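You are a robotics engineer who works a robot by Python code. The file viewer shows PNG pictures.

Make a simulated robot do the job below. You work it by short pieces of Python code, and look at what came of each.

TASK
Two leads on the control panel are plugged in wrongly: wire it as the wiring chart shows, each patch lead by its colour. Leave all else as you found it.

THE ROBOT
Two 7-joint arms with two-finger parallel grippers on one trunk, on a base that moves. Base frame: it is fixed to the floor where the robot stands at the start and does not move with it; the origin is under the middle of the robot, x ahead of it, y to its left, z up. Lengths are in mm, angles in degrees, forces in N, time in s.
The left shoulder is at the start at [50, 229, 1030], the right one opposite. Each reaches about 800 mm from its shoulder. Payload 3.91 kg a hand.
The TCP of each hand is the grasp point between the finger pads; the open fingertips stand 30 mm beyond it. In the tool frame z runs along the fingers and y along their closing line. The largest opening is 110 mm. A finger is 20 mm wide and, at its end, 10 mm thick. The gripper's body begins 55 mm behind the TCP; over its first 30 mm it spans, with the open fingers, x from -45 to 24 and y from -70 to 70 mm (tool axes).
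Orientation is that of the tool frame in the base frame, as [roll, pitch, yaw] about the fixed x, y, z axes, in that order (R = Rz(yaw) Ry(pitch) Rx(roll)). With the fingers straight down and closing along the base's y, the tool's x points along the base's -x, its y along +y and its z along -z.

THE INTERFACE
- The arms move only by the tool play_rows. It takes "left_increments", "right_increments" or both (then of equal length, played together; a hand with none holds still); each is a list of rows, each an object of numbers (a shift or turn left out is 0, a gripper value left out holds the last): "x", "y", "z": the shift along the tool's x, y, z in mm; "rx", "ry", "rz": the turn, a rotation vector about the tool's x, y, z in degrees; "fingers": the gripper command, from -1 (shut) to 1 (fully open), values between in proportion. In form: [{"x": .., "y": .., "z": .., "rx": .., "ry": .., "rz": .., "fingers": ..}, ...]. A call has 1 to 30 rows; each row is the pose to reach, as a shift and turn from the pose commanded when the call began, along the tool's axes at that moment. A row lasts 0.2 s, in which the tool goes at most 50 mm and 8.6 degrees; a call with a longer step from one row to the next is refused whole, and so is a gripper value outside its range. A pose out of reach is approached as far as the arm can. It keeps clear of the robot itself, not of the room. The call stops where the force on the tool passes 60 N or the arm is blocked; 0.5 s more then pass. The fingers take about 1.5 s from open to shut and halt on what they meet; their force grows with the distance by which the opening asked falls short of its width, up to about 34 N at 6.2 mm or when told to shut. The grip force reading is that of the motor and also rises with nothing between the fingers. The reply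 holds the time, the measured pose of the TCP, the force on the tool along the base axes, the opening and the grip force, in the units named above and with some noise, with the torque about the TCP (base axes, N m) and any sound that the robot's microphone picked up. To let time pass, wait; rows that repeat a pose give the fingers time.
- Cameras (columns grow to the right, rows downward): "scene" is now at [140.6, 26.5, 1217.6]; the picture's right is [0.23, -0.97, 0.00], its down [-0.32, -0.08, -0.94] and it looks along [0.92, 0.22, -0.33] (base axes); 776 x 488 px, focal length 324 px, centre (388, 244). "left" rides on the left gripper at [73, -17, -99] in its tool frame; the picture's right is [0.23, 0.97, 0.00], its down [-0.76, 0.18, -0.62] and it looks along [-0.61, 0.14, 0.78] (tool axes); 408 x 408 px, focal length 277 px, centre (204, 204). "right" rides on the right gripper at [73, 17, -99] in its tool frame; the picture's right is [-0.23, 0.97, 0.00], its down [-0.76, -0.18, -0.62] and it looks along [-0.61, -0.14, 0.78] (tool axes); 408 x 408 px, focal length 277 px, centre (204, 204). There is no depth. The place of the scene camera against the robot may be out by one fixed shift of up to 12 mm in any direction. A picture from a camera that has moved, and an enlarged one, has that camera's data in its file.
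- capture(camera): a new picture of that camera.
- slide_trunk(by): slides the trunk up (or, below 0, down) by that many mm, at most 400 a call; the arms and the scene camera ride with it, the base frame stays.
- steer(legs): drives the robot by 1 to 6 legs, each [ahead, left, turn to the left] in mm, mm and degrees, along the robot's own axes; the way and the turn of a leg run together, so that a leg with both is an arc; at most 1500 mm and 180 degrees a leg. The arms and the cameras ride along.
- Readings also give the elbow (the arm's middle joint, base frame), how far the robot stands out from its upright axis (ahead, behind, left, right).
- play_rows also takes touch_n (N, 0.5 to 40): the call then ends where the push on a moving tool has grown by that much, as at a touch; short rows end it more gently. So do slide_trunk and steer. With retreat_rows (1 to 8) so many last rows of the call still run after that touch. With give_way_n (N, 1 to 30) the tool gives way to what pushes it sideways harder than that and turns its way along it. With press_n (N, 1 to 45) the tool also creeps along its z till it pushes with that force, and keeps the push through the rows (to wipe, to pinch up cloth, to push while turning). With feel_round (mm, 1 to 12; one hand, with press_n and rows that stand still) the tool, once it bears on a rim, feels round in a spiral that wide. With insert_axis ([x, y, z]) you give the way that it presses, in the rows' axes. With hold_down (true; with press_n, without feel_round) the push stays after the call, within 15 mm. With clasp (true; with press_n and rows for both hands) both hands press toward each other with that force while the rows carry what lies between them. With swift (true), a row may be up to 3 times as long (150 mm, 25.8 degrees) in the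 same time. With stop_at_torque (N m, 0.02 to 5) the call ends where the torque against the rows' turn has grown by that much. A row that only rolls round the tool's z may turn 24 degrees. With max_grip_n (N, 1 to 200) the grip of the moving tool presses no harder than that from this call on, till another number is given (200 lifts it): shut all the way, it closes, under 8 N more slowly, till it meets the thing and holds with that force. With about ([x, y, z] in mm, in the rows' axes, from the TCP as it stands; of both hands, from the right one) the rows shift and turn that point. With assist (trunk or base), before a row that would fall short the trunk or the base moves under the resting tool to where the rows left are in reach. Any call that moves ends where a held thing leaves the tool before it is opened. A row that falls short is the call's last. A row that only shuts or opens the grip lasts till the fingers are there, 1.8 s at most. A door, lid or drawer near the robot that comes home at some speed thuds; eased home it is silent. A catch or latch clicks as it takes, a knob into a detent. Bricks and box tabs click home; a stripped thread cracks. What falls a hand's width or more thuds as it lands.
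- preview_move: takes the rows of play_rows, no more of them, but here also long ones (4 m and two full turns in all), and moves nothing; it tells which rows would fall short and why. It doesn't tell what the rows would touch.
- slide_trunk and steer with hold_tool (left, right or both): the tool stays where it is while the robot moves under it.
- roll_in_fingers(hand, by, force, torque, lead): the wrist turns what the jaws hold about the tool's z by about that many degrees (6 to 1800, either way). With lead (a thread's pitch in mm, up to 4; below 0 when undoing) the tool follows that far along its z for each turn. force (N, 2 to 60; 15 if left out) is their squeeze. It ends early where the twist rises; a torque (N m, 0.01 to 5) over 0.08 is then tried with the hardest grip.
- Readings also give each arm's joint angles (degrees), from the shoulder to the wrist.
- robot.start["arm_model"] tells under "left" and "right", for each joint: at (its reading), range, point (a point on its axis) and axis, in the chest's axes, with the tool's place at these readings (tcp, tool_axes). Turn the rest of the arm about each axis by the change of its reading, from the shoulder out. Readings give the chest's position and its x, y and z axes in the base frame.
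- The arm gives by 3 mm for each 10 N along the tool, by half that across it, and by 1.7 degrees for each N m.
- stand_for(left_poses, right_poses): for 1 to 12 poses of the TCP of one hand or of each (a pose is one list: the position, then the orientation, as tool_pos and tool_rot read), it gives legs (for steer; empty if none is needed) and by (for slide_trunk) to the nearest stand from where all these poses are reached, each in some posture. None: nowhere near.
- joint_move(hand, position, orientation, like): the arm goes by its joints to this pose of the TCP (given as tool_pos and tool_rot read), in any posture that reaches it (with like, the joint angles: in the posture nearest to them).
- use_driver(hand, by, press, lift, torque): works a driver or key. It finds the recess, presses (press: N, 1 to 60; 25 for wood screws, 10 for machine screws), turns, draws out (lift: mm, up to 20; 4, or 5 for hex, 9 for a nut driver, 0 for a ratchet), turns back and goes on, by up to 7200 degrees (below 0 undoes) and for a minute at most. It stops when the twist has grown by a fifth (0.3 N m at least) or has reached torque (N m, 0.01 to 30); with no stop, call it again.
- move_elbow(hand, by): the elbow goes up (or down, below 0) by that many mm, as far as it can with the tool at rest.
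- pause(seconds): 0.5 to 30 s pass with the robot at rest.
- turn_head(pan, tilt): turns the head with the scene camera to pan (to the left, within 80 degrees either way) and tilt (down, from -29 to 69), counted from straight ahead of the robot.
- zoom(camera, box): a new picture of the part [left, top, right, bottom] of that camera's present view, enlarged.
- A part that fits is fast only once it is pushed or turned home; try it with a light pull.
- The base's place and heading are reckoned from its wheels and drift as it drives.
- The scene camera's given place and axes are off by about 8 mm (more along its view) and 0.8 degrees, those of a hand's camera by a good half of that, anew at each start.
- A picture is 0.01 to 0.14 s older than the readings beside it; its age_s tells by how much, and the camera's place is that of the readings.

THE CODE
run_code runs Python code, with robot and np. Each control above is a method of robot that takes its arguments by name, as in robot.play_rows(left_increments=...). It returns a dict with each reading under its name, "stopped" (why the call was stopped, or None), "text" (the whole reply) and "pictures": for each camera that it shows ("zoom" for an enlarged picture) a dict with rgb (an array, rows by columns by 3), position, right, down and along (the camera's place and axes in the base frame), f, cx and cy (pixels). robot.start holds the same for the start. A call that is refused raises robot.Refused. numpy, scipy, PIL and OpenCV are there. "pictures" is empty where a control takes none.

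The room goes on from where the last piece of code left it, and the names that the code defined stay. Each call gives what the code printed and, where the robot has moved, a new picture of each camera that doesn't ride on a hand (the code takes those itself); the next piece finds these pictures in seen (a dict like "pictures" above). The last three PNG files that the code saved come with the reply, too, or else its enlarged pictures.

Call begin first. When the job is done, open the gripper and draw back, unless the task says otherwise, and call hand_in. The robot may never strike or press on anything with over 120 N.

Request:
begin()

```text
The code runs in /workdir/runs/start0.
time: 0.0
left_tool_pos: [312.7, 163.3, 1049.2]
left_tool_rot: [179.9, 0.0, 180.0]
left_wrist_force: [-0.8, -0.1, 0.3]
left_wrist_torque: [-0.04, 0.02, -0.02]
left_grip_width: 109.9
left_finger_force: 0.0
left_joint angles: [105.4, 43.3, -63.1, 119.5, -59.2, 115.2, -93.9]
left_elbow: [275.9, 428.0, 1101.6]
right_tool_pos: [481.5, -172.6, 999.8]
right_tool_rot: [180.0, 0.0, 180.0]
right_wrist_force: [-0.5, 0.9, -0.1]
right_wrist_torque: [0.01, -0.03, -0.01]
right_grip_width: 109.9
right_finger_force: 0.1
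right_joint angles: [96.2, 34.5, -69.3, 89.0, -84.9, 114.2, -123.4]
right_elbow: [314.6, -388.8, 1069.0]
trunk travel left (down, up): [-250.0, 253.0]
robot x, y, heading: [-0.7, 0.3, 0.3]
stands out: [528.0, 295.0, 497.0, 460.0]
chest position: [-1.0, -0.4, 1030.0]
chest axes: [[1.0, 0.0, 0.0], [0.0, 1.0, 0.0], [0.0, 0.0, 1.0]]
head pan, tilt: [13.4, 19.4]
at 0 s; pictures: scene
```

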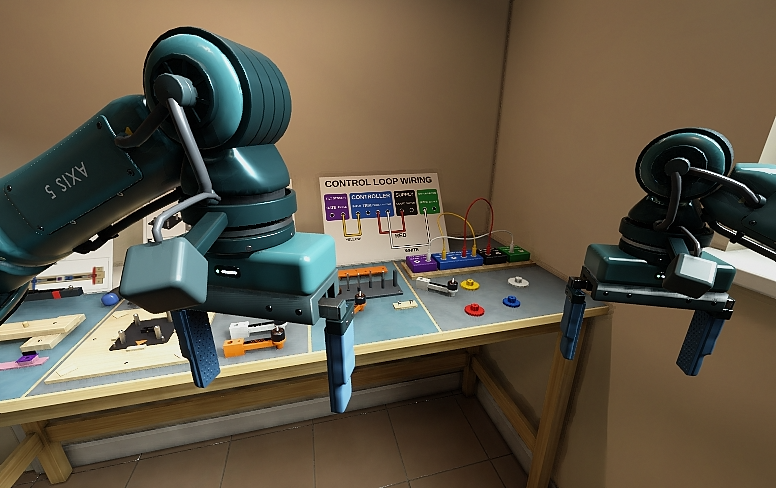

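```python
from PIL import Image
def save(p,name,scale=1):
    im=Image.fromarray(p['rgb'].astype(np.uint8))
    if scale!=1: im=im.resize((int(im.width*scale),int(im.height*scale)),Image.LANCZOS)
    im.save(name)
r=robot.zoom(camera='scene',box=[310,165,450,265]); print(r['text']); save(r['pictures']['zoom'],'a.png')
r=robot.zoom(camera='scene',box=[395,190,545,320]); save(r['pictures']['zoom'],'b.png')
print({k:v for k,v in r['pictures']['zoom'].items() if k!='rgb'})
print(robot.start.keys()); print(robot.start['arm_model'])
```

```text
4.88 times; it has an f, cx and cy of its own
{'position': array([ 140.6,   26.5, 1217.6]), 'right': array([ 0.2319, -0.9727,  0.    ]), 'down': array([-0.3224, -0.0769, -0.9435]), 'along': array([ 0.9178,  0.2188, -0.3314]), 'f': 1217.2, 'cx': 80.2, 'cy': 202.7, 'age_s': 0.029}
dict_keys(['stopped', 'text', 'time', 'left_tool_pos', 'left_tool_rot', 'left_wrist_force', 'left_wrist_torque', 'left_grip_width', 'left_finger_force', 'left_joint angles', 'left_elbow', 'right_tool_pos', 'right_tool_rot', 'right_wrist_force', 'right_wrist_torque', 'right_grip_width', 'right_finger_force', 'right_joint angles', 'right_elbow', 'trunk travel left (down, up)', 'robot x, y, heading', 'stands out', 'chest position', 'chest axes', 'head pan, tilt', 'pictures', 'arm_model'])
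{'left': {'at': [105.38, 43.26, -63.09, 119.52, -59.22, 115.16, -93.9], 'range': [[-66.0, 170.0], [-23.0, 147.0], [-147.0, 147.0], [2.0, 144.0], [-164.0, 164.0], [-115.0, 115.0], [-172.0, 172.0]], 'point': [[50.0, 164.6, 0.0], [50.0, 229.0, 0.0], [115.3, 292.7, 18.0], [277.1, 428.4, 71.9], [299.9, 347.3, 122.0], [312.6, 163.1, 208.8], [312.6, 163.1, 153.8]], 'axis': [[0.0, -1.0, 0.0], [-0.2653, 0.0, 0.9642], [-0.7022, -0.6853, -0.1932], [0.5356, -0.3297, -0.7775], [-0.0622, 0.9028, -0.4256], [0.9976, 0.0687, 0.0], [0.0, 0.0005, 1.0]], 'slides': [False, False, False, False, False, False, False], 'tcp': [312.6, 163.0, 18.8], 'tool_axes': [[-1.0, -0.0006, 0.0], [-0.0006, 1.0, -0.0005], [0.0, -0.0005, -1.0]]}, 'right': {'at': [96.18, 34.49, -69.32, 88.97, -84.88, 114.17, -123.45], 'range': [[-66.0, 170.0], [-23.0, 147.0], [-147.0, 147.0], [2.0, 144.0], [-164.0, 164.0], [-115.0, 115.0], [-172.0, 172.0]], 'point': [[50.0, -164.6, 0.0], [50.0, -229.0, 0.0], [126.2, -281.7, 8.3], [313.8, -389.1, 35.7], [378.3, -327.7, 76.6], [481.0, -172.5, 160.2], [481.0, -172.5, 105.2]], 'axis': [[0.0, -1.0, 0.0], [0.1077, 0.0, -0.9942], [0.8194, -0.5663, 0.0888], [-0.2996, -0.291, 0.9086], [0.5034, 0.7608, 0.4096], [-0.834, 0.5518, 0.0], [0.0001, 0.0001, -1.0]], 'slides': [False, False, False, False, False, False, False], 'tcp': [481.0, -172.5, -29.8], 'tool_axes': [[-1.0, 0.0008, -0.0001], [0.0008, 1.0, 0.0001], [0.0001, 0.0001, -1.0]]}}
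at 0 s; pictures: a.png, b.png
```

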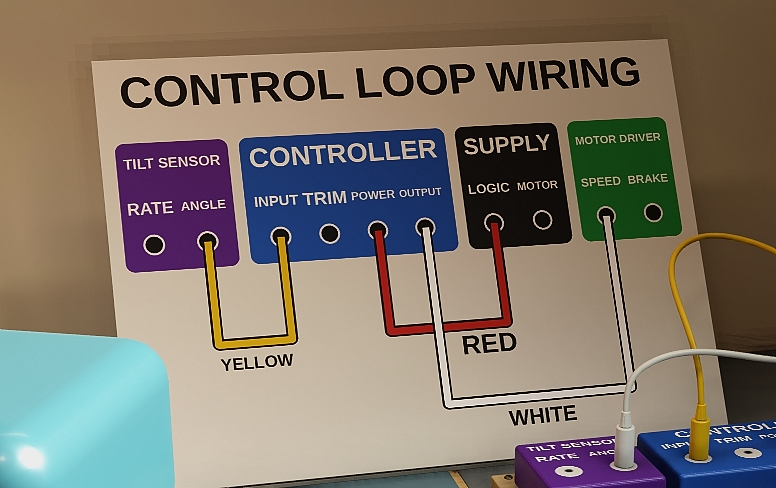

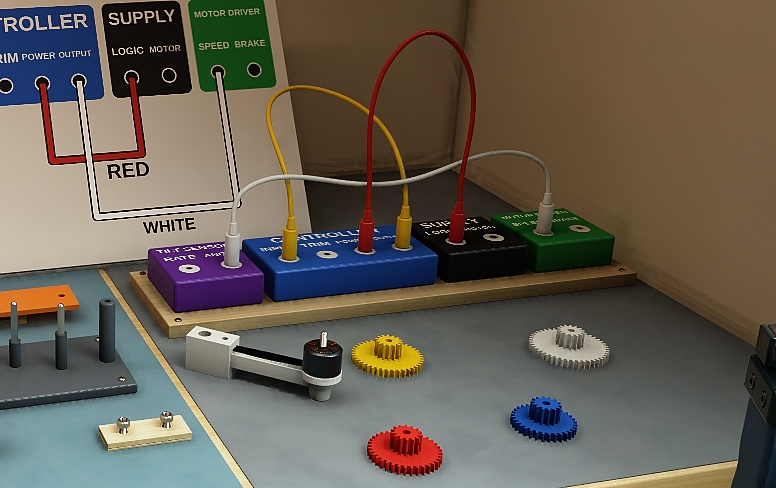

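```python
r=robot.zoom(camera='scene',box=[400,215,470,280]); save(r['pictures']['zoom'],'a.png')
r=robot.zoom(camera='scene',box=[460,215,535,275]); save(r['pictures']['zoom'],'b.png')
r=robot.capture(camera='right'); save(r['pictures']['right'],'c.png',2)
print({k:v for k,v in r['pictures']['right'].items() if k!='rgb'})
S0=robot.start['pictures']['scene']
def ray(p,u,v):
    d=np.array(p['along'])+np.array(p['right'])*(u-p['cx'])/p['f']+np.array(p['down'])*(v-p['cy'])/p['f']
    return np.array(p['position'],float),d/np.linalg.norm(d)
def onz(p,u,v,z):
    o,d=ray(p,u,v); return o+d*(z-o[2])/d[2]
for z in (0,):
    print(onz(S0,530,488,0),onz(S0,58,478,0),onz(S0,470,395,0))
for z in (700,750,800,850,900):
    print(z,[onz(S0,u,v,z).round() for u,v in [(610,306),(0,402),(428,262),(512,250)]])
```

```text
{'position': array([ 406.4, -155.7, 1098.8]), 'right': array([ 0.2283,  0.9736, -0.0012]), 'down': array([ 0.7621, -0.1779,  0.6225]), 'along': array([ 0.6059, -0.1431, -0.7826]), 'f': 276.7, 'cx': 204.0, 'cy': 204.0, 'age_s': 0.026}
[1048.90155872 -283.33886445    0.        ] [ 680.95490579 1413.62159341    0.        ] [1446.0553903   -72.95959237    0.        ]
700 [array([1167., -441.,  700.]), array([457., 907., 700.]), array([1393.,  154.,  700.]), array([1625., -203.,  700.])]
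750 [array([1068., -395.,  750.]), array([426., 822., 750.]), array([1272.,  142.,  750.]), array([1482., -181.,  750.])]
800 [array([ 969., -350.,  800.]), array([396., 737., 800.]), array([1151.,  129.,  800.]), array([1338., -159.,  800.])]
850 [array([ 870., -305.,  850.]), array([365., 652., 850.]), array([1030.,  117.,  850.]), array([1195., -136.,  850.])]
900 [array([ 770., -260.,  900.]), array([335., 567., 900.]), array([909., 105., 900.]), array([1051., -114.,  900.])]
at 0 s; pictures: a.png, b.png, c.png
```

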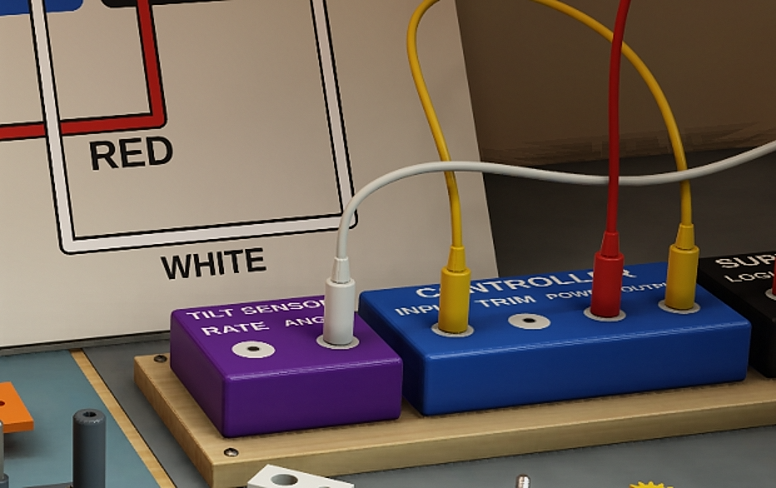

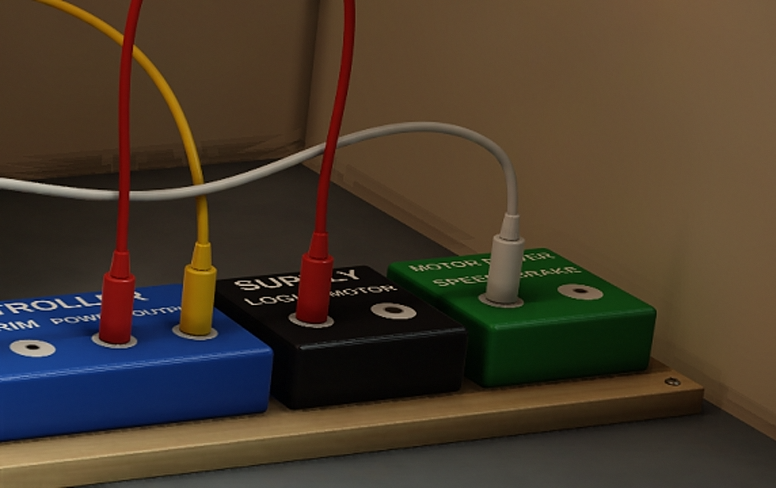

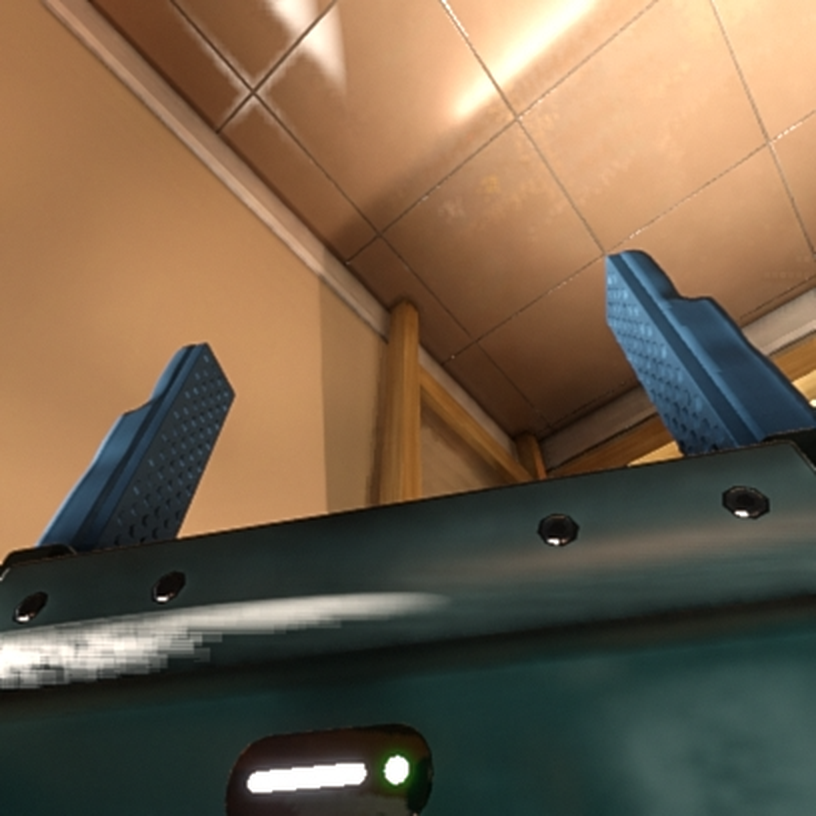

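```python
Z0a=robot.zoom(camera='scene',box=[400,190,540,278])['pictures']['zoom']; save(Z0a,'z0.png')
r=robot.slide_trunk(by=200); print(r['text'])
S1=robot.capture(camera='scene')['pictures']['scene']; save(S1,'a.png')
r=robot.turn_head(pan=-35,tilt=35)
S2=robot.capture(camera='scene')['pictures']['scene']; save(S2,'b.png')
r=robot.turn_head(pan=0,tilt=30)
```

```text
time: 3.1
left_tool_pos: [312.1, 163.1, 1248.6]
left_tool_rot: [179.9, 0.0, -179.9]
left_wrist_force: [-0.8, -0.3, 0.3]
left_wrist_torque: [0.01, -0.02, 0.0]
left_grip_width: 109.9
left_finger_force: 0.1
left_joint angles: [105.5, 43.2, -63.0, 119.3, -59.1, 115.3, -93.9]
left_elbow: [275.0, 426.7, 1302.1]
right_tool_pos: [482.3, -172.5, 1200.2]
right_tool_rot: [180.0, 0.0, 179.9]
right_wrist_force: [-0.2, -0.4, -0.1]
right_wrist_torque: [0.0, 0.03, -0.02]
right_grip_width: 109.9
right_finger_force: 0.1
right_joint angles: [96.5, 34.4, -69.5, 88.7, -84.7, 114.2, -123.6]
right_elbow: [314.9, -391.9, 1265.9]
trunk travel left (down, up): [-450.0, 53.0]
robot x, y, heading: [-0.7, 0.3, 0.3]
stands out: [529.0, 295.0, 497.0, 460.0]
chest position: [1.7, 0.1, 1228.2]
chest axes: [[1.0, 0.0, -0.0001], [0.0, 1.0, 0.0], [0.0001, 0.0, 1.0]]
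head pan, tilt: [13.4, 19.4]
at 6 s; pictures: scene, z0.png, a.png, b.png
```

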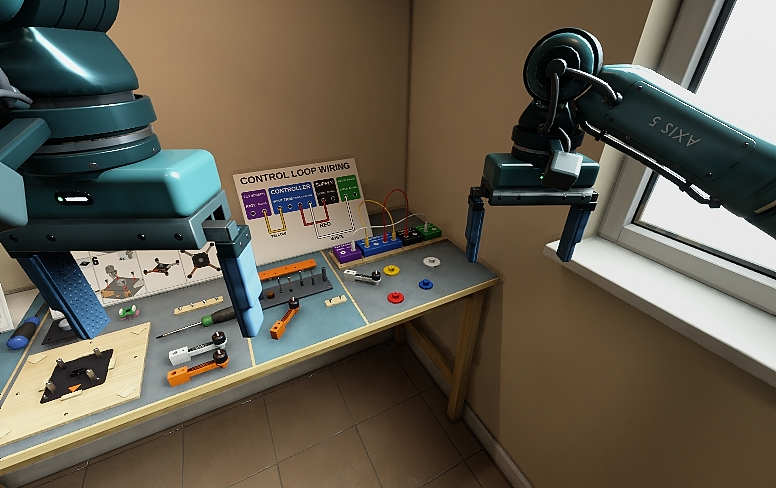

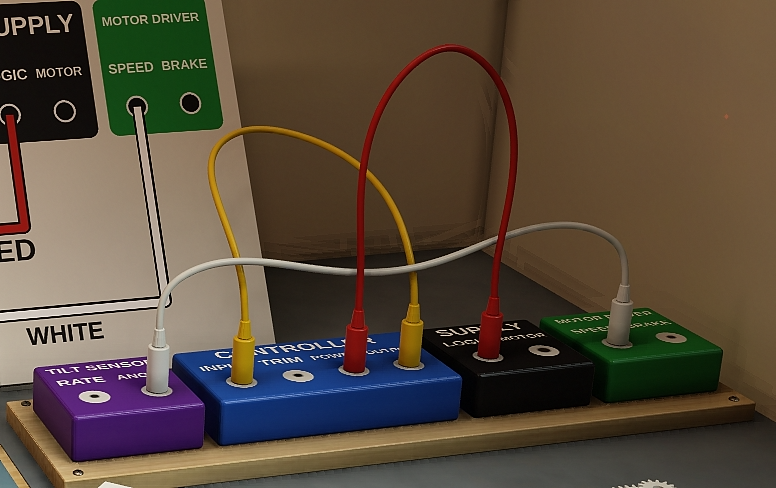

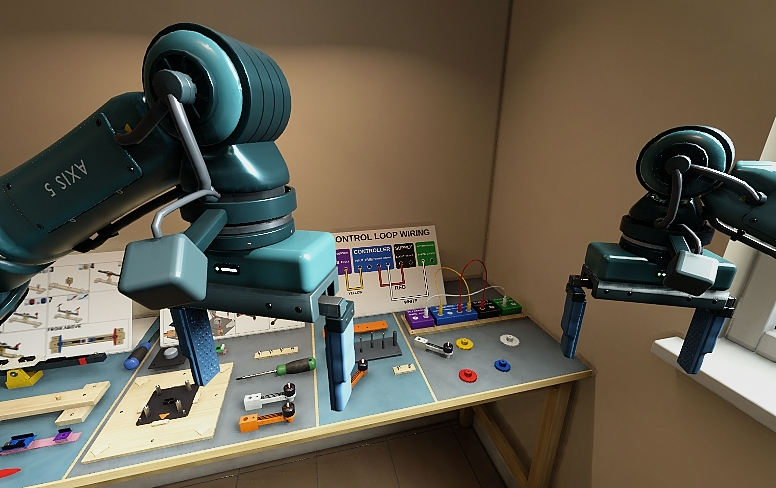

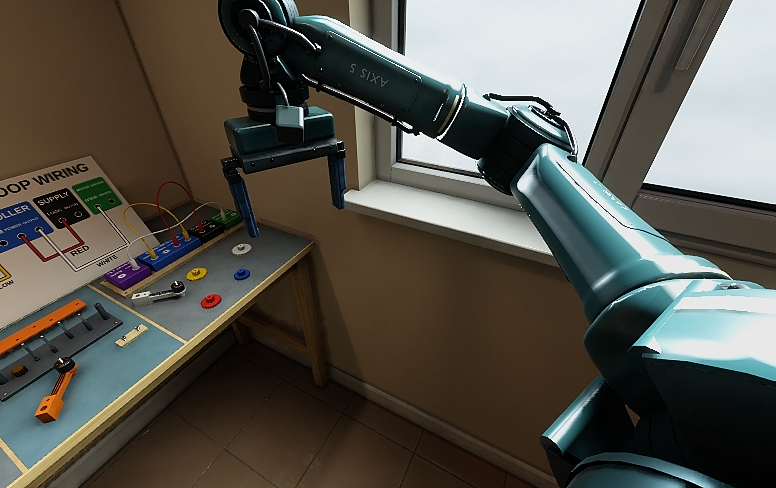

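```python
Z1=robot.zoom(camera='scene',box=[322,180,462,268])['pictures']['zoom']; save(Z1,'z1.png')
S3=seen['scene']
def tri(obs):
    A=np.zeros((3,3));b=np.zeros(3)
    for p,u,v in obs:
        o,d=ray(p,u,v); M=np.eye(3)-np.outer(d,d); A+=M; b+=M@o
    x=np.linalg.solve(A,b)
    res=[np.linalg.norm(np.cross(x-ray(p,u,v)[0],ray(p,u,v)[1])) for p,u,v in obs]
    return x,np.round(res,1)
def proj(p,X):
    d=np.array(X,float)-np.array(p['position']); z=d@np.array(p['along'])
    return np.array([p['cx']+p['f']*(d@np.array(p['right']))/z,p['cy']+p['f']*(d@np.array(p['down']))/z])
print('corner',tri([(S0,611,307),(S1,595,371),(S3,500,278),(S2,316,240)]))
print('red gear',tri([(S0,474,309),(S1,467,375),(S3,395,297)]))
print('sill',tri([(S1,655,340),(S3,546,243),(S2,347,191)]))
```

```text
corner (array([ 981.06199522, -362.64102703,  785.90611042]), array([ 5.5,  2.7,  7. , 11.2]))
red gear (array([854.01237762, -16.76750333, 811.0718907 ]), array([0.8, 2.2, 3. ]))
sill (array([1122.20205952, -561.90747138,  834.02831981]), array([10.1, 11. , 19.6]))
at 6 s; pictures: z1.png
```

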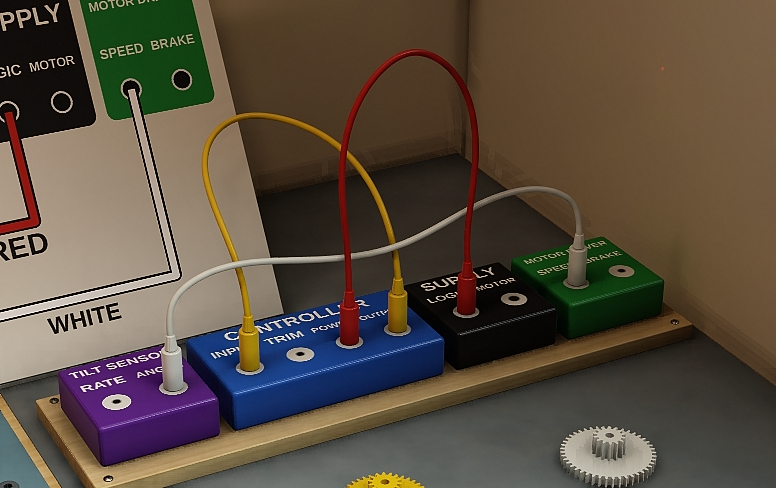

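```python
pts={'RATE':((94,397),(117,402)),'TRIM':((297,375),(300,354)),'MOTOR':((543,350),(514,298)),'BRAKE':((671,337),(622,271)),
'ANGLE':((157,391),(173,388)),'INPUT':((242,383),(249,368)),'POWER':((354,370),(349,342)),'OUTPUT':((409,365),(398,330)),'LOGIC':((488,357),(467,312)),'SPEED':((617,343),(577,284)),
'redtop':((448,49),(415,52)),'yeltop':((258,129),(252,116)),'wplugtop':((160,329),(171,337)),'scr1':((78,472),(108,479)),'scr2':((733,399),(675,322))}
for k,(a,b) in pts.items():
    x,res=tri([(Z0a,*a),(Z1,*b)]); print(k,x.round(1),res)
for z in (780,800,820):
    print(z,[onz(S3,u,v,z).round() for u,v in [(500,278),(0,462),(369,324)]])
print([onz(S3,u,v,0).round() for u,v in [(455,420),(525,488),(470,424)]])
for z in (850,900,950): print(z,[onz(S3,u,v,z).round() for u,v in [(546,243),(776,375)]],onz(S1,655,340,z).round())
```

```text
RATE [1027.5  147.3  848.9] [2.3 2.3]
TRIM [1080.9   42.9  850.4] [2.3 2.3]
MOTOR [1154.1  -91.9  849.8] [2.2 2.2]
BRAKE [1188.6 -165.2  851.4] [2.2 2.2]
ANGLE [1042.2  115.7  849.6] [1.8 1.8]
INPUT [1067.6   72.4  848.3] [1.6 1.6]
POWER [1095.    12.9  850.8] [1.9 1.9]
OUTPUT [1111.1  -17.1  850.3] [2.1 2.1]
LOGIC [1135.4  -60.9  849.7] [2.3 2.3]
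SPEED [1169.  -133.5  852.1] [2.4 2.4]
redtop [1128.6  -24.1 1025.2] [3.6 3.6]
yeltop [1184.3   75.8  962.2] [3.9 3.9]
wplugtop [1036.   114.6  887.5] [2.2 2.2]
scr1 [984.8 148.7 824. ] [2. 2.]
scr2 [1171.  -199.8  823. ] [2.2 2.2]
780 [array([ 984., -358.,  780.]), array([439., 679., 780.]), array([777.,  51., 780.])]
800 [array([ 956., -346.,  800.]), array([429., 657., 800.]), array([757.,  49., 800.])]
820 [array([ 929., -335.,  820.]), array([419., 635., 820.]), array([736.,  48., 820.])]
[array([ 992., -296.,    0.]), array([ 731., -511.,   -0.]), array([ 974., -359.,    0.])]
850 [array([1087., -532.,  850.]), array([ 564., -766.,  850.])] [1078. -533.  850.]
900 [array([1000., -483.,  900.]), array([ 525., -695.,  900.])] [ 995. -484.  900.]
950 [array([ 913., -434.,  950.]), array([ 486., -625.,  950.])] [ 913. -434.  950.]
at 6 s; pictures: none, as the robot has not moved
```

```python
r=robot.steer(legs=[[0,0,27],[250,-170,0]]); print(r['text'])
r=robot.turn_head(pan=-25,tilt=45)
```

```text
time: 9.9
left_tool_pos: [504.0, 249.1, 1247.9]
left_tool_rot: [-179.9, 0.0, -153.3]
left_wrist_force: [0.4, 0.9, -0.7]
left_wrist_torque: [-0.01, 0.0, 0.02]
left_grip_width: 109.9
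left_finger_force: 0.0
left_joint angles: [105.6, 43.1, -63.0, 119.2, -59.0, 115.4, -93.9]
left_elbow: [355.0, 468.2, 1301.0]
right_tool_pos: [805.8, 22.6, 1199.2]
right_tool_rot: [179.9, -0.1, -153.4]
right_wrist_force: [1.0, 0.4, 0.3]
right_wrist_torque: [0.02, 0.02, -0.02]
right_grip_width: 109.9
right_finger_force: 0.1
right_joint angles: [96.5, 34.4, -69.5, 88.7, -84.7, 114.2, -123.5]
right_elbow: [753.3, -244.9, 1265.3]
trunk travel left (down, up): [-448.0, 55.0]
robot x, y, heading: [302.0, -39.0, 26.6]
stands out: [529.0, 295.0, 496.0, 460.0]
chest position: [297.6, -38.1, 1228.0]
chest axes: [[0.8939, 0.4483, -0.0004], [-0.4483, 0.8939, 0.0003], [0.0005, 0.0, 1.0]]
head pan, tilt: [0.1, 30.1]
at 11 s; pictures: scene
```

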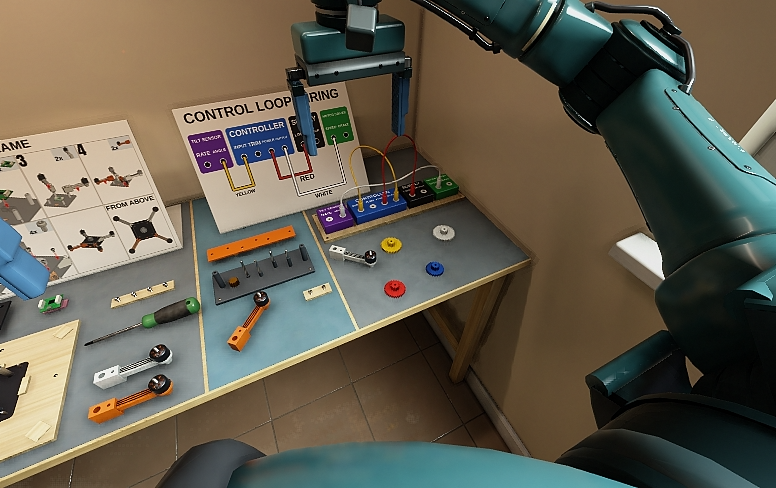

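```python
S4=seen['scene']
Z2=robot.zoom(camera='scene',box=[305,125,475,245])['pictures']['zoom']; save(Z2,'z2.png')
th=np.radians(27.3)
A=np.array([np.cos(th),np.sin(th),0]); L=np.array([-np.sin(th),np.cos(th),0]); U=np.array([0,0,1.])
B=np.stack([A,L,U],1)
def tob(x): return B.T@np.array(x,float)
def frb(x): return B@np.array(x,float)
print('sill',tri([(S1,655,340),(S3,546,243),(S4,616,243)]), tob(tri([(S1,655,340),(S3,546,243),(S4,616,243)])[0]))
print('chart TR',tob(tri([(S0,430,173),(S1,434,224),(S3,354,157),(S4,343,81)])[0]))
print('chart TL',tob(tri([(S0,319,177),(S3,232,174),(S4,172,109)])[0]))
print('corner',tob(tri([(S0,611,307),(S3,500,278),(S4,532,259)])[0]))
print(tob([302,-39,0]))
```

```text
sill (array([ 769.09122811, -350.01923468, 1033.44103866]), array([2.6, 2.8, 2.9])) [ 522.89155273 -663.77647283 1033.44103866]
chart TR [1254.87836766 -496.00023753 1069.88470412]
chart TL [1252.93630535  -84.43122776 1066.04217347]
corner [ 674.74181966 -728.25413308  815.95467285]
[ 250.47507164 -173.16823753    0.        ]
at 11 s; pictures: z2.png
```

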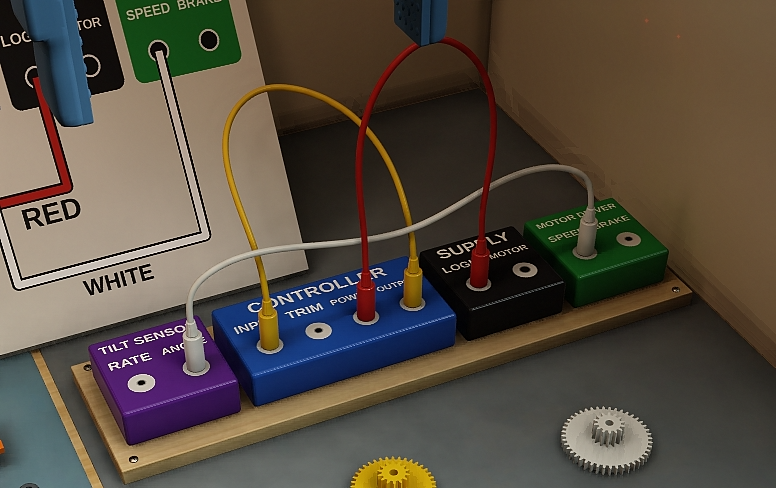

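```python
from scipy.spatial.transform import Rotation as Rot
last={}
def upd(r):
    global last
    last=r; return r
def pose(r=None,h='right'):
    r=r or last
    return np.array(r[h+'_tool_pos'],float),Rot.from_euler('xyz',r[h+'_tool_rot'],degrees=True).as_matrix()
def rep(r=None):
    r=r or last
    p,R=pose(r)
    print('stop',r.get('stopped'),'| tcp_b',tob(p).round(1),'z_b',tob(R[:,2]).round(3),'y_b',tob(R[:,1]).round(3),'| F',tob(r['right_wrist_force']).round(1),'w',r['right_grip_width'],r['right_finger_force'],'| elbow',tob(r['right_elbow']).round(),'q',r['right_joint angles'])
    for ln in r['text'].split('\n'):
        k=ln.split(':')[0]
        if not (k.startswith('left_') or k.startswith('right_') or k in('time','trunk travel left (down, up)','robot x, y, heading','stands out','chest position','chest axes','head pan, tilt')): print('   >',ln)
r=upd(robot.steer(legs=[[170,0,0]])); rep()
print(r['robot x, y, heading'],tob(r['chest position']))
r=upd(robot.turn_head(pan=-30,tilt=48))
H=robot.capture(camera='right')['pictures']['right']; save(H,'a.png',2)
```

```text
stop None | tcp_b [ 896.1 -349.3 1199.9] z_b [-0.002  0.002 -1.   ] y_b [0.012 1.    0.002] | F [ 0.3 -1.3 -0.6] w 109.9 0.1 | elbow [ 724. -563. 1267.] q [96.6, 34.4, -69.5, 88.7, -84.7, 114.2, -123.5]
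[446.4, 37.6, 26.7] [ 417.98867572 -171.73909563 1228.1       ]
at 14 s; pictures: scene, a.png
```

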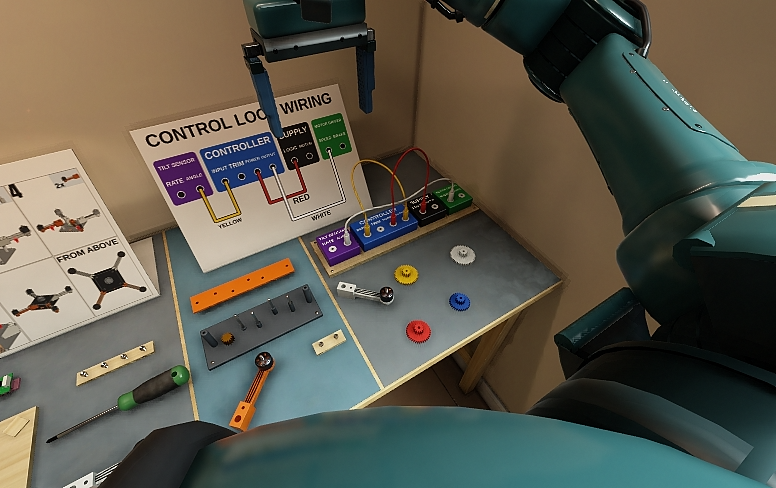

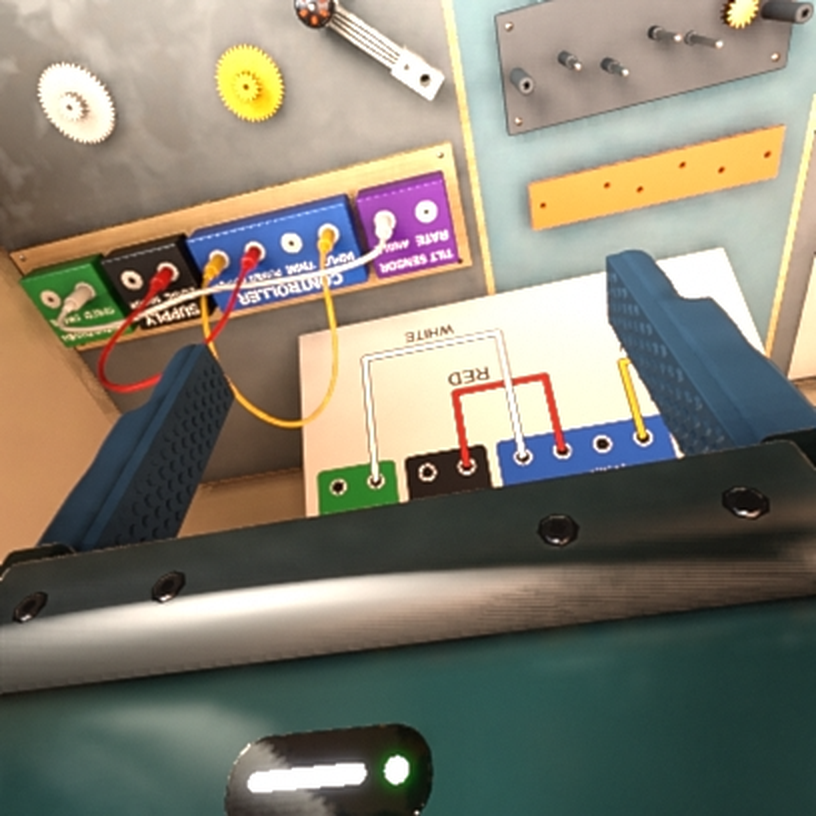

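```python
def Rb(tilt=0,yaw=0):
    # tool orientation; tilt>0: fingers point forward of straight down; yaw about vertical from bench normal
    R0=np.array([[-1,0,0],[0,1,0],[0,0,-1.]])
    return B@Rot.from_euler('z',yaw,degrees=True).as_matrix()@Rot.from_euler('y',-tilt,degrees=True).as_matrix()@R0
cmd={'p':None,'R':None}
cmd['p'],cmd['R']=pose()
def mkrows(pb,R,step=25,astep=6,fingers=None,p0=None,R0=None):
    p0=cmd['p'] if p0 is None else p0; R0=cmd['R'] if R0 is None else R0
    d=R0.T@(frb(pb)-p0); rv=np.degrees(Rot.from_matrix(R0.T@R).as_rotvec())
    n=int(max(1,np.ceil(np.linalg.norm(d)/step),np.ceil(np.linalg.norm(rv)/astep)))
    rows=[]
    for i in range(1,n+1):
        t=i/n; row=dict(zip(['x','y','z','rx','ry','rz'],map(float,np.r_[d*t,rv*t])))
        if fingers is not None: row['fingers']=fingers
        rows.append(row)
    return rows
def go(pb,R=None,step=25,astep=6,fingers=None,hold=0,quiet=False,**kw):
    R=cmd['R'] if R is None else R
    rows=mkrows(pb,R,step,astep,fingers)
    if len(rows)+hold>30:
        n=len(rows); t=(30-hold)/n*0.999
        pm=tob(cmd['p'])+(np.array(pb)-tob(cmd['p']))*0.5
        Rm=cmd['R']@Rot.from_rotvec(Rot.from_matrix(cmd['R'].T@R).as_rotvec()*0.5).as_matrix()
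        r=go(pm,Rm,step,astep,fingers,0,True,**kw)
        if r['stopped']: rep(); return r
        return go(pb,R,step,astep,fingers,hold,quiet,**kw)
    rows+= [dict(rows[-1]) for _ in range(hold)]
    r=upd(robot.play_rows(right_increments=rows,**kw))
    if r['stopped']: cmd['p'],cmd['R']=pose()
    else: cmd['p'],cmd['R']=frb(pb),R
    if not quiet: rep()
    return r
def zoomat(cam,Xb,half,name=None,scale=1):
    p=robot.capture(camera=cam)['pictures'][cam]
    u,v=proj(p,frb(Xb)); H_,W_=p['rgb'].shape[:2]
    hy=half*H_/W_
    u=min(max(u,half),W_-half); v=min(max(v,hy),H_-hy)
    z=robot.zoom(camera=cam,box=[int(u-half),int(v-hy),int(u+half),int(v+hy)])['pictures']['zoom']
    if name: save(z,name,scale)
    return z
go([880,-400,1120],Rb(0,0))
Ha=zoomat('right',[980,-440,860],90,'a.png',2); print(Ha['rgb'].shape)
go([960,-470,1120],Rb(0,0))
Hb=zoomat('right',[980,-440,860],100,'b.png',2)
Z3=zoomat('scene',[980,-500,900],90,'c.png')
```

```text
stop None | tcp_b [ 879.2 -400.6 1119.9] z_b [ 0.002 -0.    -1.   ] y_b [ 0.003  1.    -0.   ] | F [ 0.7 -0.2 -0.2] w 109.9 0.0 | elbow [ 683. -618. 1253.] q [96.1, 48.0, -83.3, 100.0, -84.0, 100.2, -127.7]
   > right joints allow a turn about the tool's z of: [300.0, -40.0]
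(408, 408, 3)
stop None | tcp_b [ 959.9 -469.4 1120.1] z_b [-0.002  0.002 -1.   ] y_b [0.    1.    0.002] | F [-0.4  0.   0.2] w 109.9 0.1 | elbow [ 697. -607. 1255.] q [95.8, 44.0, -84.0, 75.3, -88.4, 100.8, -148.8]
   > right joints allow a turn about the tool's z of: [320.0, -20.0]
at 17 s; pictures: scene, a.png, b.png, c.png
```

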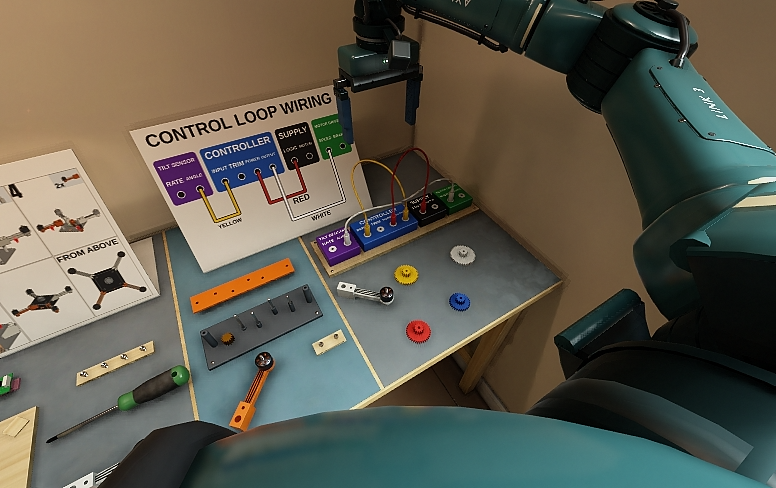

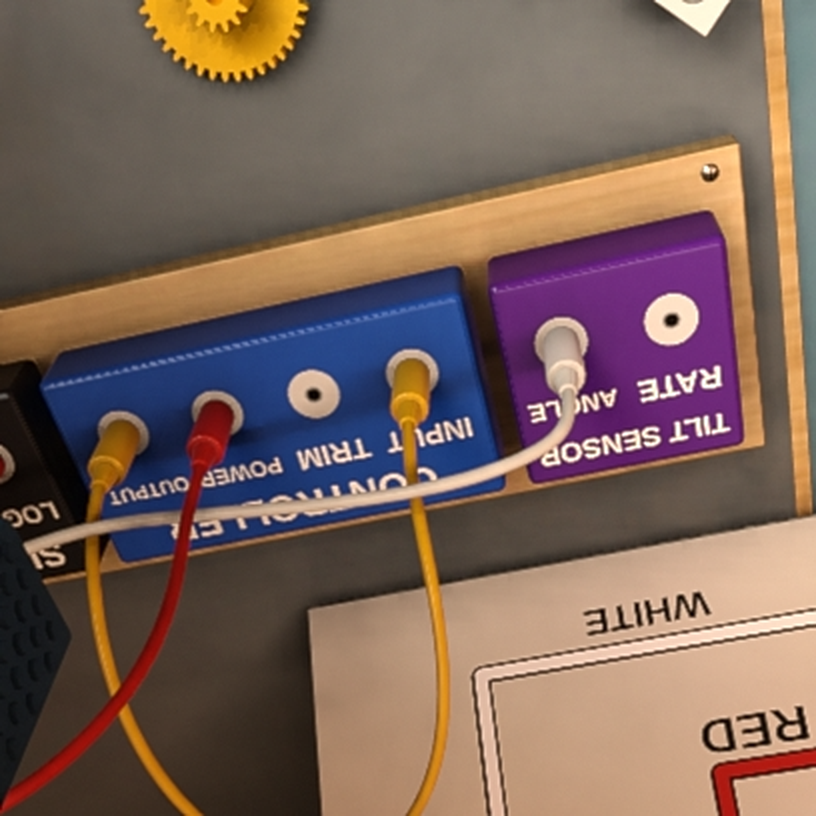

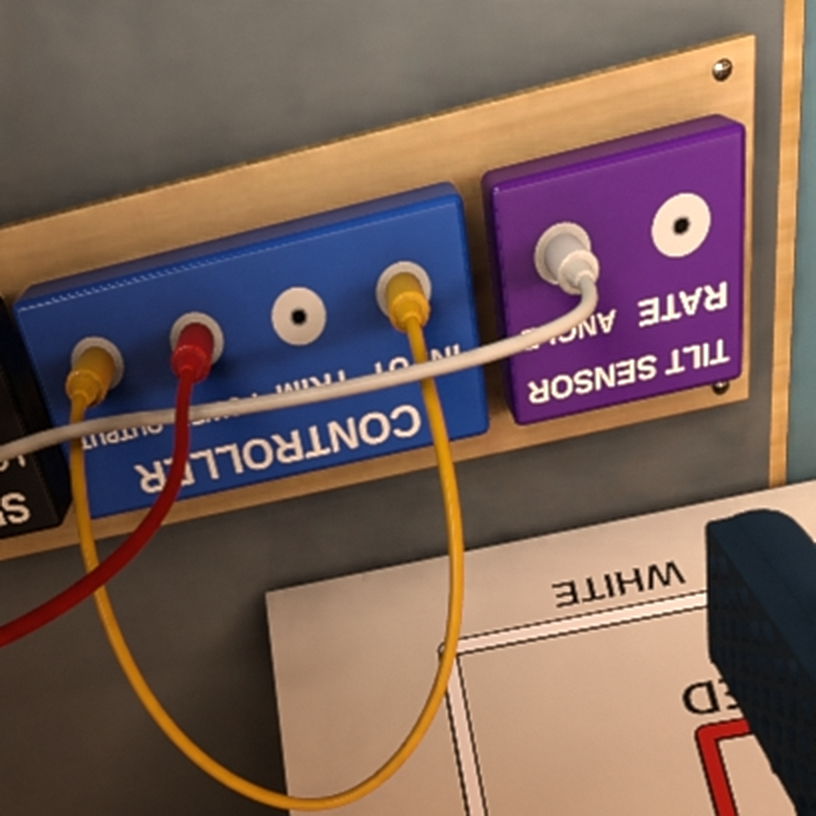

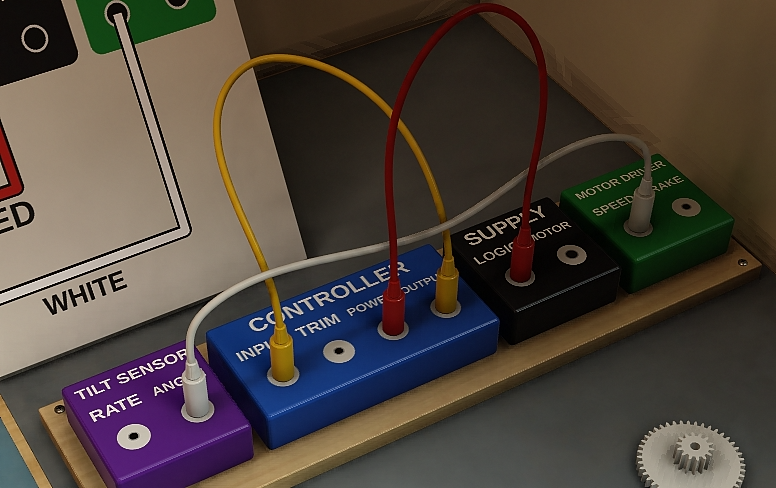

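```python
import cv2
from scipy import ndimage as ndi
def hole(p,u,v,rad=8):
    g=p['rgb'].astype(float).mean(2); u0,v0=int(round(u)),int(round(v))
    yy,xx=np.mgrid[v0-rad:v0+rad+1,u0-rad:u0+rad+1]; w=g[v0-rad:v0+rad+1,u0-rad:u0+rad+1]
    m=((xx-u)**2+(yy-v)**2)<=rad**2
    t=(w[m].min()+w[m].max())/2
    ww=np.clip(t-w,0,None)*m
    return (xx*ww).sum()/ww.sum()+0.5,(yy*ww).sum()/ww.sum()+0.5
for nm,a,b,c in [('RATE',(671,320),(681,226),(133,436)),('TRIM',(314,394),(298,316),(339,350))]:
    ha=hole(Ha,a[0]/2,a[1]/2);hb=hole(Hb,b[0]/2,b[1]/2);hc=hole(Z3,*c,rad=7)
    x,res=tri([(Ha,*ha),(Hb,*hb)]);print(nm,tob(x).round(1),res)
    x,res=tri([(Ha,*ha),(Hb,*hb),(Z3,*hc)]);print(nm,tob(x).round(1),res)
    print([tob(onz(p,*h,850)).round(1) for p,h in((Ha,ha),(Hb,hb),(Z3,hc))])
for nm,a,b,c in [('ANGLE',(561,343),(563,255),(199,412)),('INPUT',(412,375),(404,290),(284,376)),('POWER',(217,415),(196,339),(394,329)),('OUTPUT',(123,434),(97,363),(446,309))]:
    print(nm,[tob(onz(p,*h,850)).round(1) for p,h in((Ha,np.array(a)/2),(Hb,np.array(b)/2),(Z3,c))])
# curve reconstruction
def curve(pA,ptsA,pB,ptsB):
    ptsB=np.array(ptsB,float); t=np.linspace(0,len(ptsB)-1,400); db=np.c_[np.interp(t,range(len(ptsB)),ptsB[:,0]),np.interp(t,range(len(ptsB)),ptsB[:,1])]
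    out=[]
    for u,v in ptsA:
        best=min((tri([(pA,u,v),(pB,*q)]) for q in db),key=lambda z:z[1].sum()); out.append(tob(best[0]).round())
    return np.array(out)
print('ytop',tob(tri([(Hb,160,402),(Z3,270,58)])[0]))
print('wplug top',tob(tri([(Hb,292,141),(Ha,284,194),(Z3,192,365)])[0]))
for nm,c in [('LOGIC',(519,279)),('MOTOR',(571,254)),('SPEED',(638,230)),('BRAKE',(686,206)),('chartBR',(305,258))]:
    print(nm,tob(onz(Z3,*c,850 if nm!='chartBR' else 812)).round(1))
print(last['stands out'])
```

```text
RATE [ 979.8 -354.7  835.6] [0.5 0.5]
RATE [ 980.4 -353.6  837.4] [1.3 2.4 3.6]
[array([ 973.6, -355.3,  850. ]), array([ 975.9, -358.8,  850. ]), array([ 972.7, -348.1,  850. ])]
TRIM [ 978.2 -473.8  835.8] [0.5 0.5]
TRIM [ 977.9 -471.5  840.5] [1.6 2.6 4.1]
[array([ 972.1, -470.1,  850. ]), array([ 974.5, -473.4,  850. ]), array([ 972.4, -464. ,  850. ])]
ANGLE [array([ 973. , -389.8,  850. ]), array([ 975.7, -393.1,  850. ]), array([ 970.8, -382.7,  850. ])]
INPUT [array([ 972.7, -437.7,  850. ]), array([ 974.3, -440.7,  850. ]), array([ 971.1, -430.9,  850. ])]
POWER [array([ 971.7, -502.8,  850. ]), array([ 973.4, -505.8,  850. ]), array([ 971.8, -497. ,  850. ])]
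OUTPUT [array([ 971. , -535.1,  850. ]), array([ 973.1, -538.1,  850. ]), array([ 970.6, -528.8,  850. ])]
ytop [1083.45996365 -490.76504863  953.46730106]
wplug top [ 980.23600518 -389.21417623  869.96872767]
LOGIC [ 970.3 -575.9  850. ]
MOTOR [ 972.5 -612.6  850. ]
SPEED [ 969.8 -657.3  850. ]
BRAKE [ 972.6 -694.2  850. ]
chartBR [1083.3 -503.3  812. ]
[594.0, 295.0, 497.0, 493.0]
at 17 s; pictures: none, as the robot has not moved
```

```python
def RB(tilt=0,yaw=0,roll=0): return Rb(tilt,yaw)@Rot.from_euler('z',roll,degrees=True).as_matrix()
P={'RATE':np.array([979.8,-354.5,837.]),'TRIM':np.array([978.2,-473.5,837.]),'MOTOR':np.array([977.5,-622,837.]),'BRAKE':np.array([977,-704,837.])}
views=[]
def look(name=None,ctr=[979,-420,838],half=None):
    r=upd(robot.pause(seconds=0.5))
    p=robot.capture(camera='right')['pictures']['right']
    d=np.linalg.norm(frb(ctr)-p['position'])
    half=half or int(min(200,277*95/d))
    z=zoomat('right',ctr,half)
    views.append(z)
    if name: save(z,name,2)
    return z
def montage(ps,name,cols=3,scale=1):
    ims=[p['rgb'] if isinstance(p,dict) else p for p in ps]; h,w=ims[0].shape[:2]
    rows=(len(ims)+cols-1)//cols; M=np.zeros((rows*h,cols*w,3),np.uint8)
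    for i,im in enumerate(ims): M[i//cols*h:(i//cols+1)*h,i%cols*w:(i%cols+1)*w]=im
    save({'rgb':M},name,scale)
views=[Ha,Hb]
for pb,R in [([950,-400,1080],RB(0,0,0)),([950,-400,1080],RB(0,0,60)),([950,-400,1080],RB(0,0,120)),([960,-400,1080],RB(0,0,180)),([930,-400,1070],RB(25,0,180)),([920,-400,1050],RB(45,0,180))]:
    r=go(pb,R,astep=8); print(r['stands out'])
    if r['stopped']: break
    look()
montage(views[2:],'a.png')
```

```text
stop None | tcp_b [ 949.2 -399.5 1079. ] z_b [ 0.002 -0.002 -1.   ] y_b [ 0.003  1.    -0.002] | F [-0.5 -0.9 -0.1] w 109.9 0.0 | elbow [ 714. -587. 1243.] q [92.1, 39.3, -86.1, 81.9, -89.2, 95.4, -137.8]
   > right joints allow a turn about the tool's z of: [310.0, -30.0]
[584.0, 295.0, 497.0, 474.0]
stop None | tcp_b [ 949.9 -400.9 1079.8] z_b [-0.004 -0.004 -1.   ] y_b [ 0.867  0.498 -0.005] | F [0.4 0.1 0.3] w 109.9 0.0 | elbow [ 713. -586. 1238.] q [91.8, 39.2, -85.4, 81.7, -89.5, 96.0, -78.1]
   > right joints allow a turn about the tool's z of: [250.0, -90.0]
[602.0, 295.0, 497.0, 474.0]
stop None | tcp_b [ 948.7 -400.1 1079. ] z_b [ 0.004 -0.004 -1.   ] y_b [ 0.863 -0.505  0.005] | F [-0.6  0.1 -0.1] w 109.9 0.0 | elbow [ 716. -583. 1241.] q [91.7, 39.2, -85.8, 81.8, -89.7, 95.4, -17.7]
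   > right joints allow a turn about the tool's z of: [190.0, -150.0]
[613.0, 295.0, 498.0, 474.0]
stop None | tcp_b [ 961.6 -399.7 1078.3] z_b [ 0.004 -0.009 -1.   ] y_b [ 0.002 -1.     0.009] | F [ 0.3 -0.1 -0.8] w 109.9 0.1 | elbow [ 718. -577. 1242.] q [91.3, 37.5, -85.2, 78.7, -90.5, 95.8, 40.4]
   > right joints allow a turn about the tool's z of: [130.0, -210.0]
[647.0, 295.0, 498.0, 467.0]
stop None | tcp_b [ 929.8 -401.6 1069.2] z_b [ 0.429 -0.    -0.903] y_b [ 0.003 -1.     0.002] | F [ 0.2  0.1 -0.7] w 109.9 0.1 | elbow [ 665. -639. 1227.] q [87.8, 52.6, -85.7, 109.5, -111.7, 78.8, 57.6]
   > right joints allow a turn about the tool's z of: [120.0, -230.0]
[558.0, 295.0, 498.0, 526.0]
stop None | tcp_b [ 921.3 -400.  1051. ] z_b [ 0.707 -0.003 -0.707] y_b [-0.    -1.     0.004] | F [-0.5  0.1  0. ] w 109.9 0.0 | elbow [ 635. -655. 1208.] q [81.5, 59.3, -90.2, 123.1, -140.5, 68.8, 73.2]
   > right joints allow a turn about the tool's z of: [140.0, -270.0]
[535.0, 295.0, 498.0, 544.0]
at 29 s; pictures: scene, a.png
```

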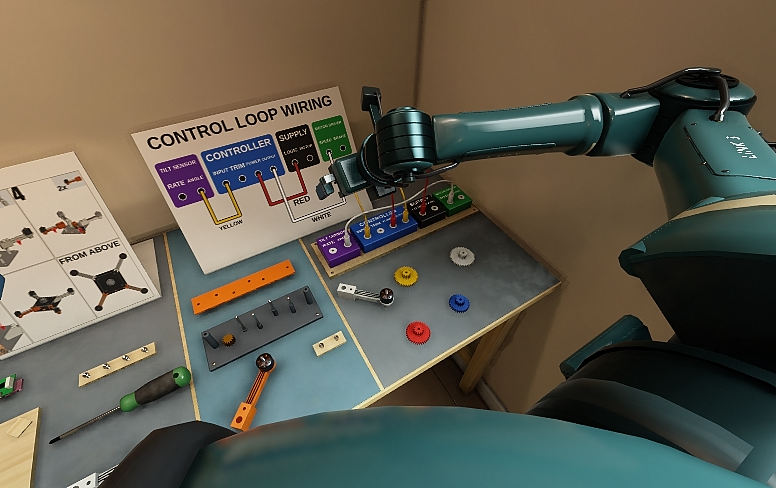

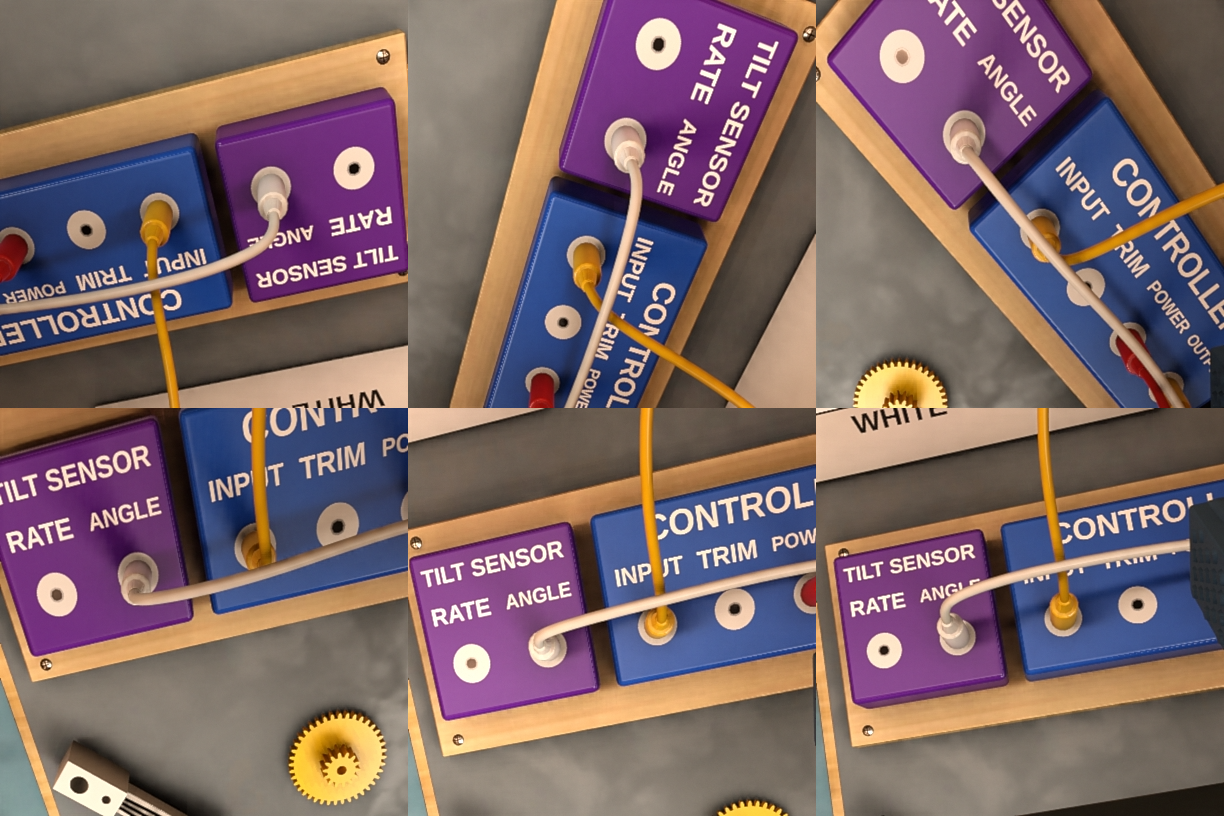

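```python
from scipy.optimize import least_squares
def disc(p,u,v,rad=30):
    im=p['rgb'].astype(float); g=im.min(2); g=im[:,:,1]*0.5+im[:,:,0]*0.5
    u0,v0=int(u),int(v); x0,y0=max(0,u0-rad),max(0,v0-rad)
    w=g[y0:v0+rad+1,x0:u0+rad+1]
    t=(np.percentile(w,10)+np.percentile(w,90))/2
    m=ndi.binary_fill_holes(w>t); lab,n=ndi.label(m); k=lab[v0-y0,u0-x0]
    yy,xx=np.nonzero(lab==k)
    return xx.mean()+x0+0.5,yy.mean()+y0+0.5,len(xx)
obs0={0:{'RATE':(335,160),'TRIM':(157,197)},1:{'RATE':(340,113),'TRIM':(149,158)},
2:{'RATE':(353,168),'TRIM':(86,229)},3:{'RATE':(250,44),'TRIM':(155,322)},4:{'RATE':(86,56)},5:{'RATE':(56,186),'TRIM':(337,118)},6:{'RATE':(63,255),'TRIM':(326,200)},7:{'RATE':(68,242),'TRIM':(321,196)}}
obs=[]
for i,d in obs0.items():
    for k,(u,v) in d.items():
        c=disc(views[i],u,v,30 if i>1 else 22); obs.append((i,k,c[0],c[1])); print(i,k,np.round(c,1))
def corr(p,c):
    Rc=np.stack([p['right'],p['down'],p['along']],1)
    R2=Rc@Rot.from_rotvec(np.radians(c[3:6])).as_matrix()
    q=dict(p); q['position']=np.array(p['position'])+Rc@c[:3]; q['right'],q['down'],q['along']=R2.T
    return q
names=['RATE','TRIM']
def resid(x):
    c=x[:6]; out=[]
    for i,k,u,v in obs:
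        q=corr(views[i],c); X=frb(x[6+3*names.index(k):9+3*names.index(k)])
        e=(proj(q,X)-[u,v])*np.linalg.norm(X-q['position'])/q['f']; out+=list(e/0.5)
    out+=list(c[:3]/3)+list(c[3:]/0.35)
    return np.array(out)
s=least_squares(resid,np.r_[np.zeros(6),P['RATE'],P['TRIM']])
cov=np.linalg.inv(s.jac.T@s.jac)
print(s.x.round(2)); print(np.sqrt(np.diag(cov)).round(2)); print((resid(s.x)[:-6]*0.5).round(1).reshape(-1,2).T)
CAL=s.x[:6]
```

```text
0 RATE [335.7 159.7 551. ]
0 TRIM [156.9 196.9 489. ]
1 RATE [340.6 112.6 710. ]
1 TRIM [149.4 158.  609. ]
2 RATE [ 354.   168.2 1356. ]
2 TRIM [  86.4  229.5 1171. ]
3 RATE [ 250.4   44.1 1842. ]
3 TRIM [155.  322.1 964. ]
4 RATE [  86.1   56.4 1880. ]
5 RATE [  57.   186.5 1373. ]
5 TRIM [ 337.4  115.9 1376. ]
6 RATE [  63.8  255.6 1129. ]
6 TRIM [ 325.4  194.2 1818. ]
7 RATE [ 68.4 242.6 980. ]
7 TRIM [ 321.8  197.1 1131. ]
[-7.7000e-01  1.1300e+00 -7.3700e+00  2.0000e-01  1.0000e-02  2.1000e-01
  9.7416e+02 -3.5406e+02  8.4312e+02  9.7271e+02 -4.7260e+02  8.4256e+02]
[1.36 1.36 0.93 0.21 0.2  0.15 0.25 0.28 1.02 0.25 0.33 1.07]
[[-0.6 -0.3  0.4  0.6  0.  -0.3  0.6  0.9 -0.8 -0.7 -0.  -0.4  0.2  0.
   0.5]
 [-0.1  0.3 -0.2  0.1 -0.3 -0.1 -0.1 -0.3  1.6 -1.2 -0.7 -0.4  2.4 -0.3
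  -0.8]]
at 29 s; pictures: none, as the robot has not moved
```

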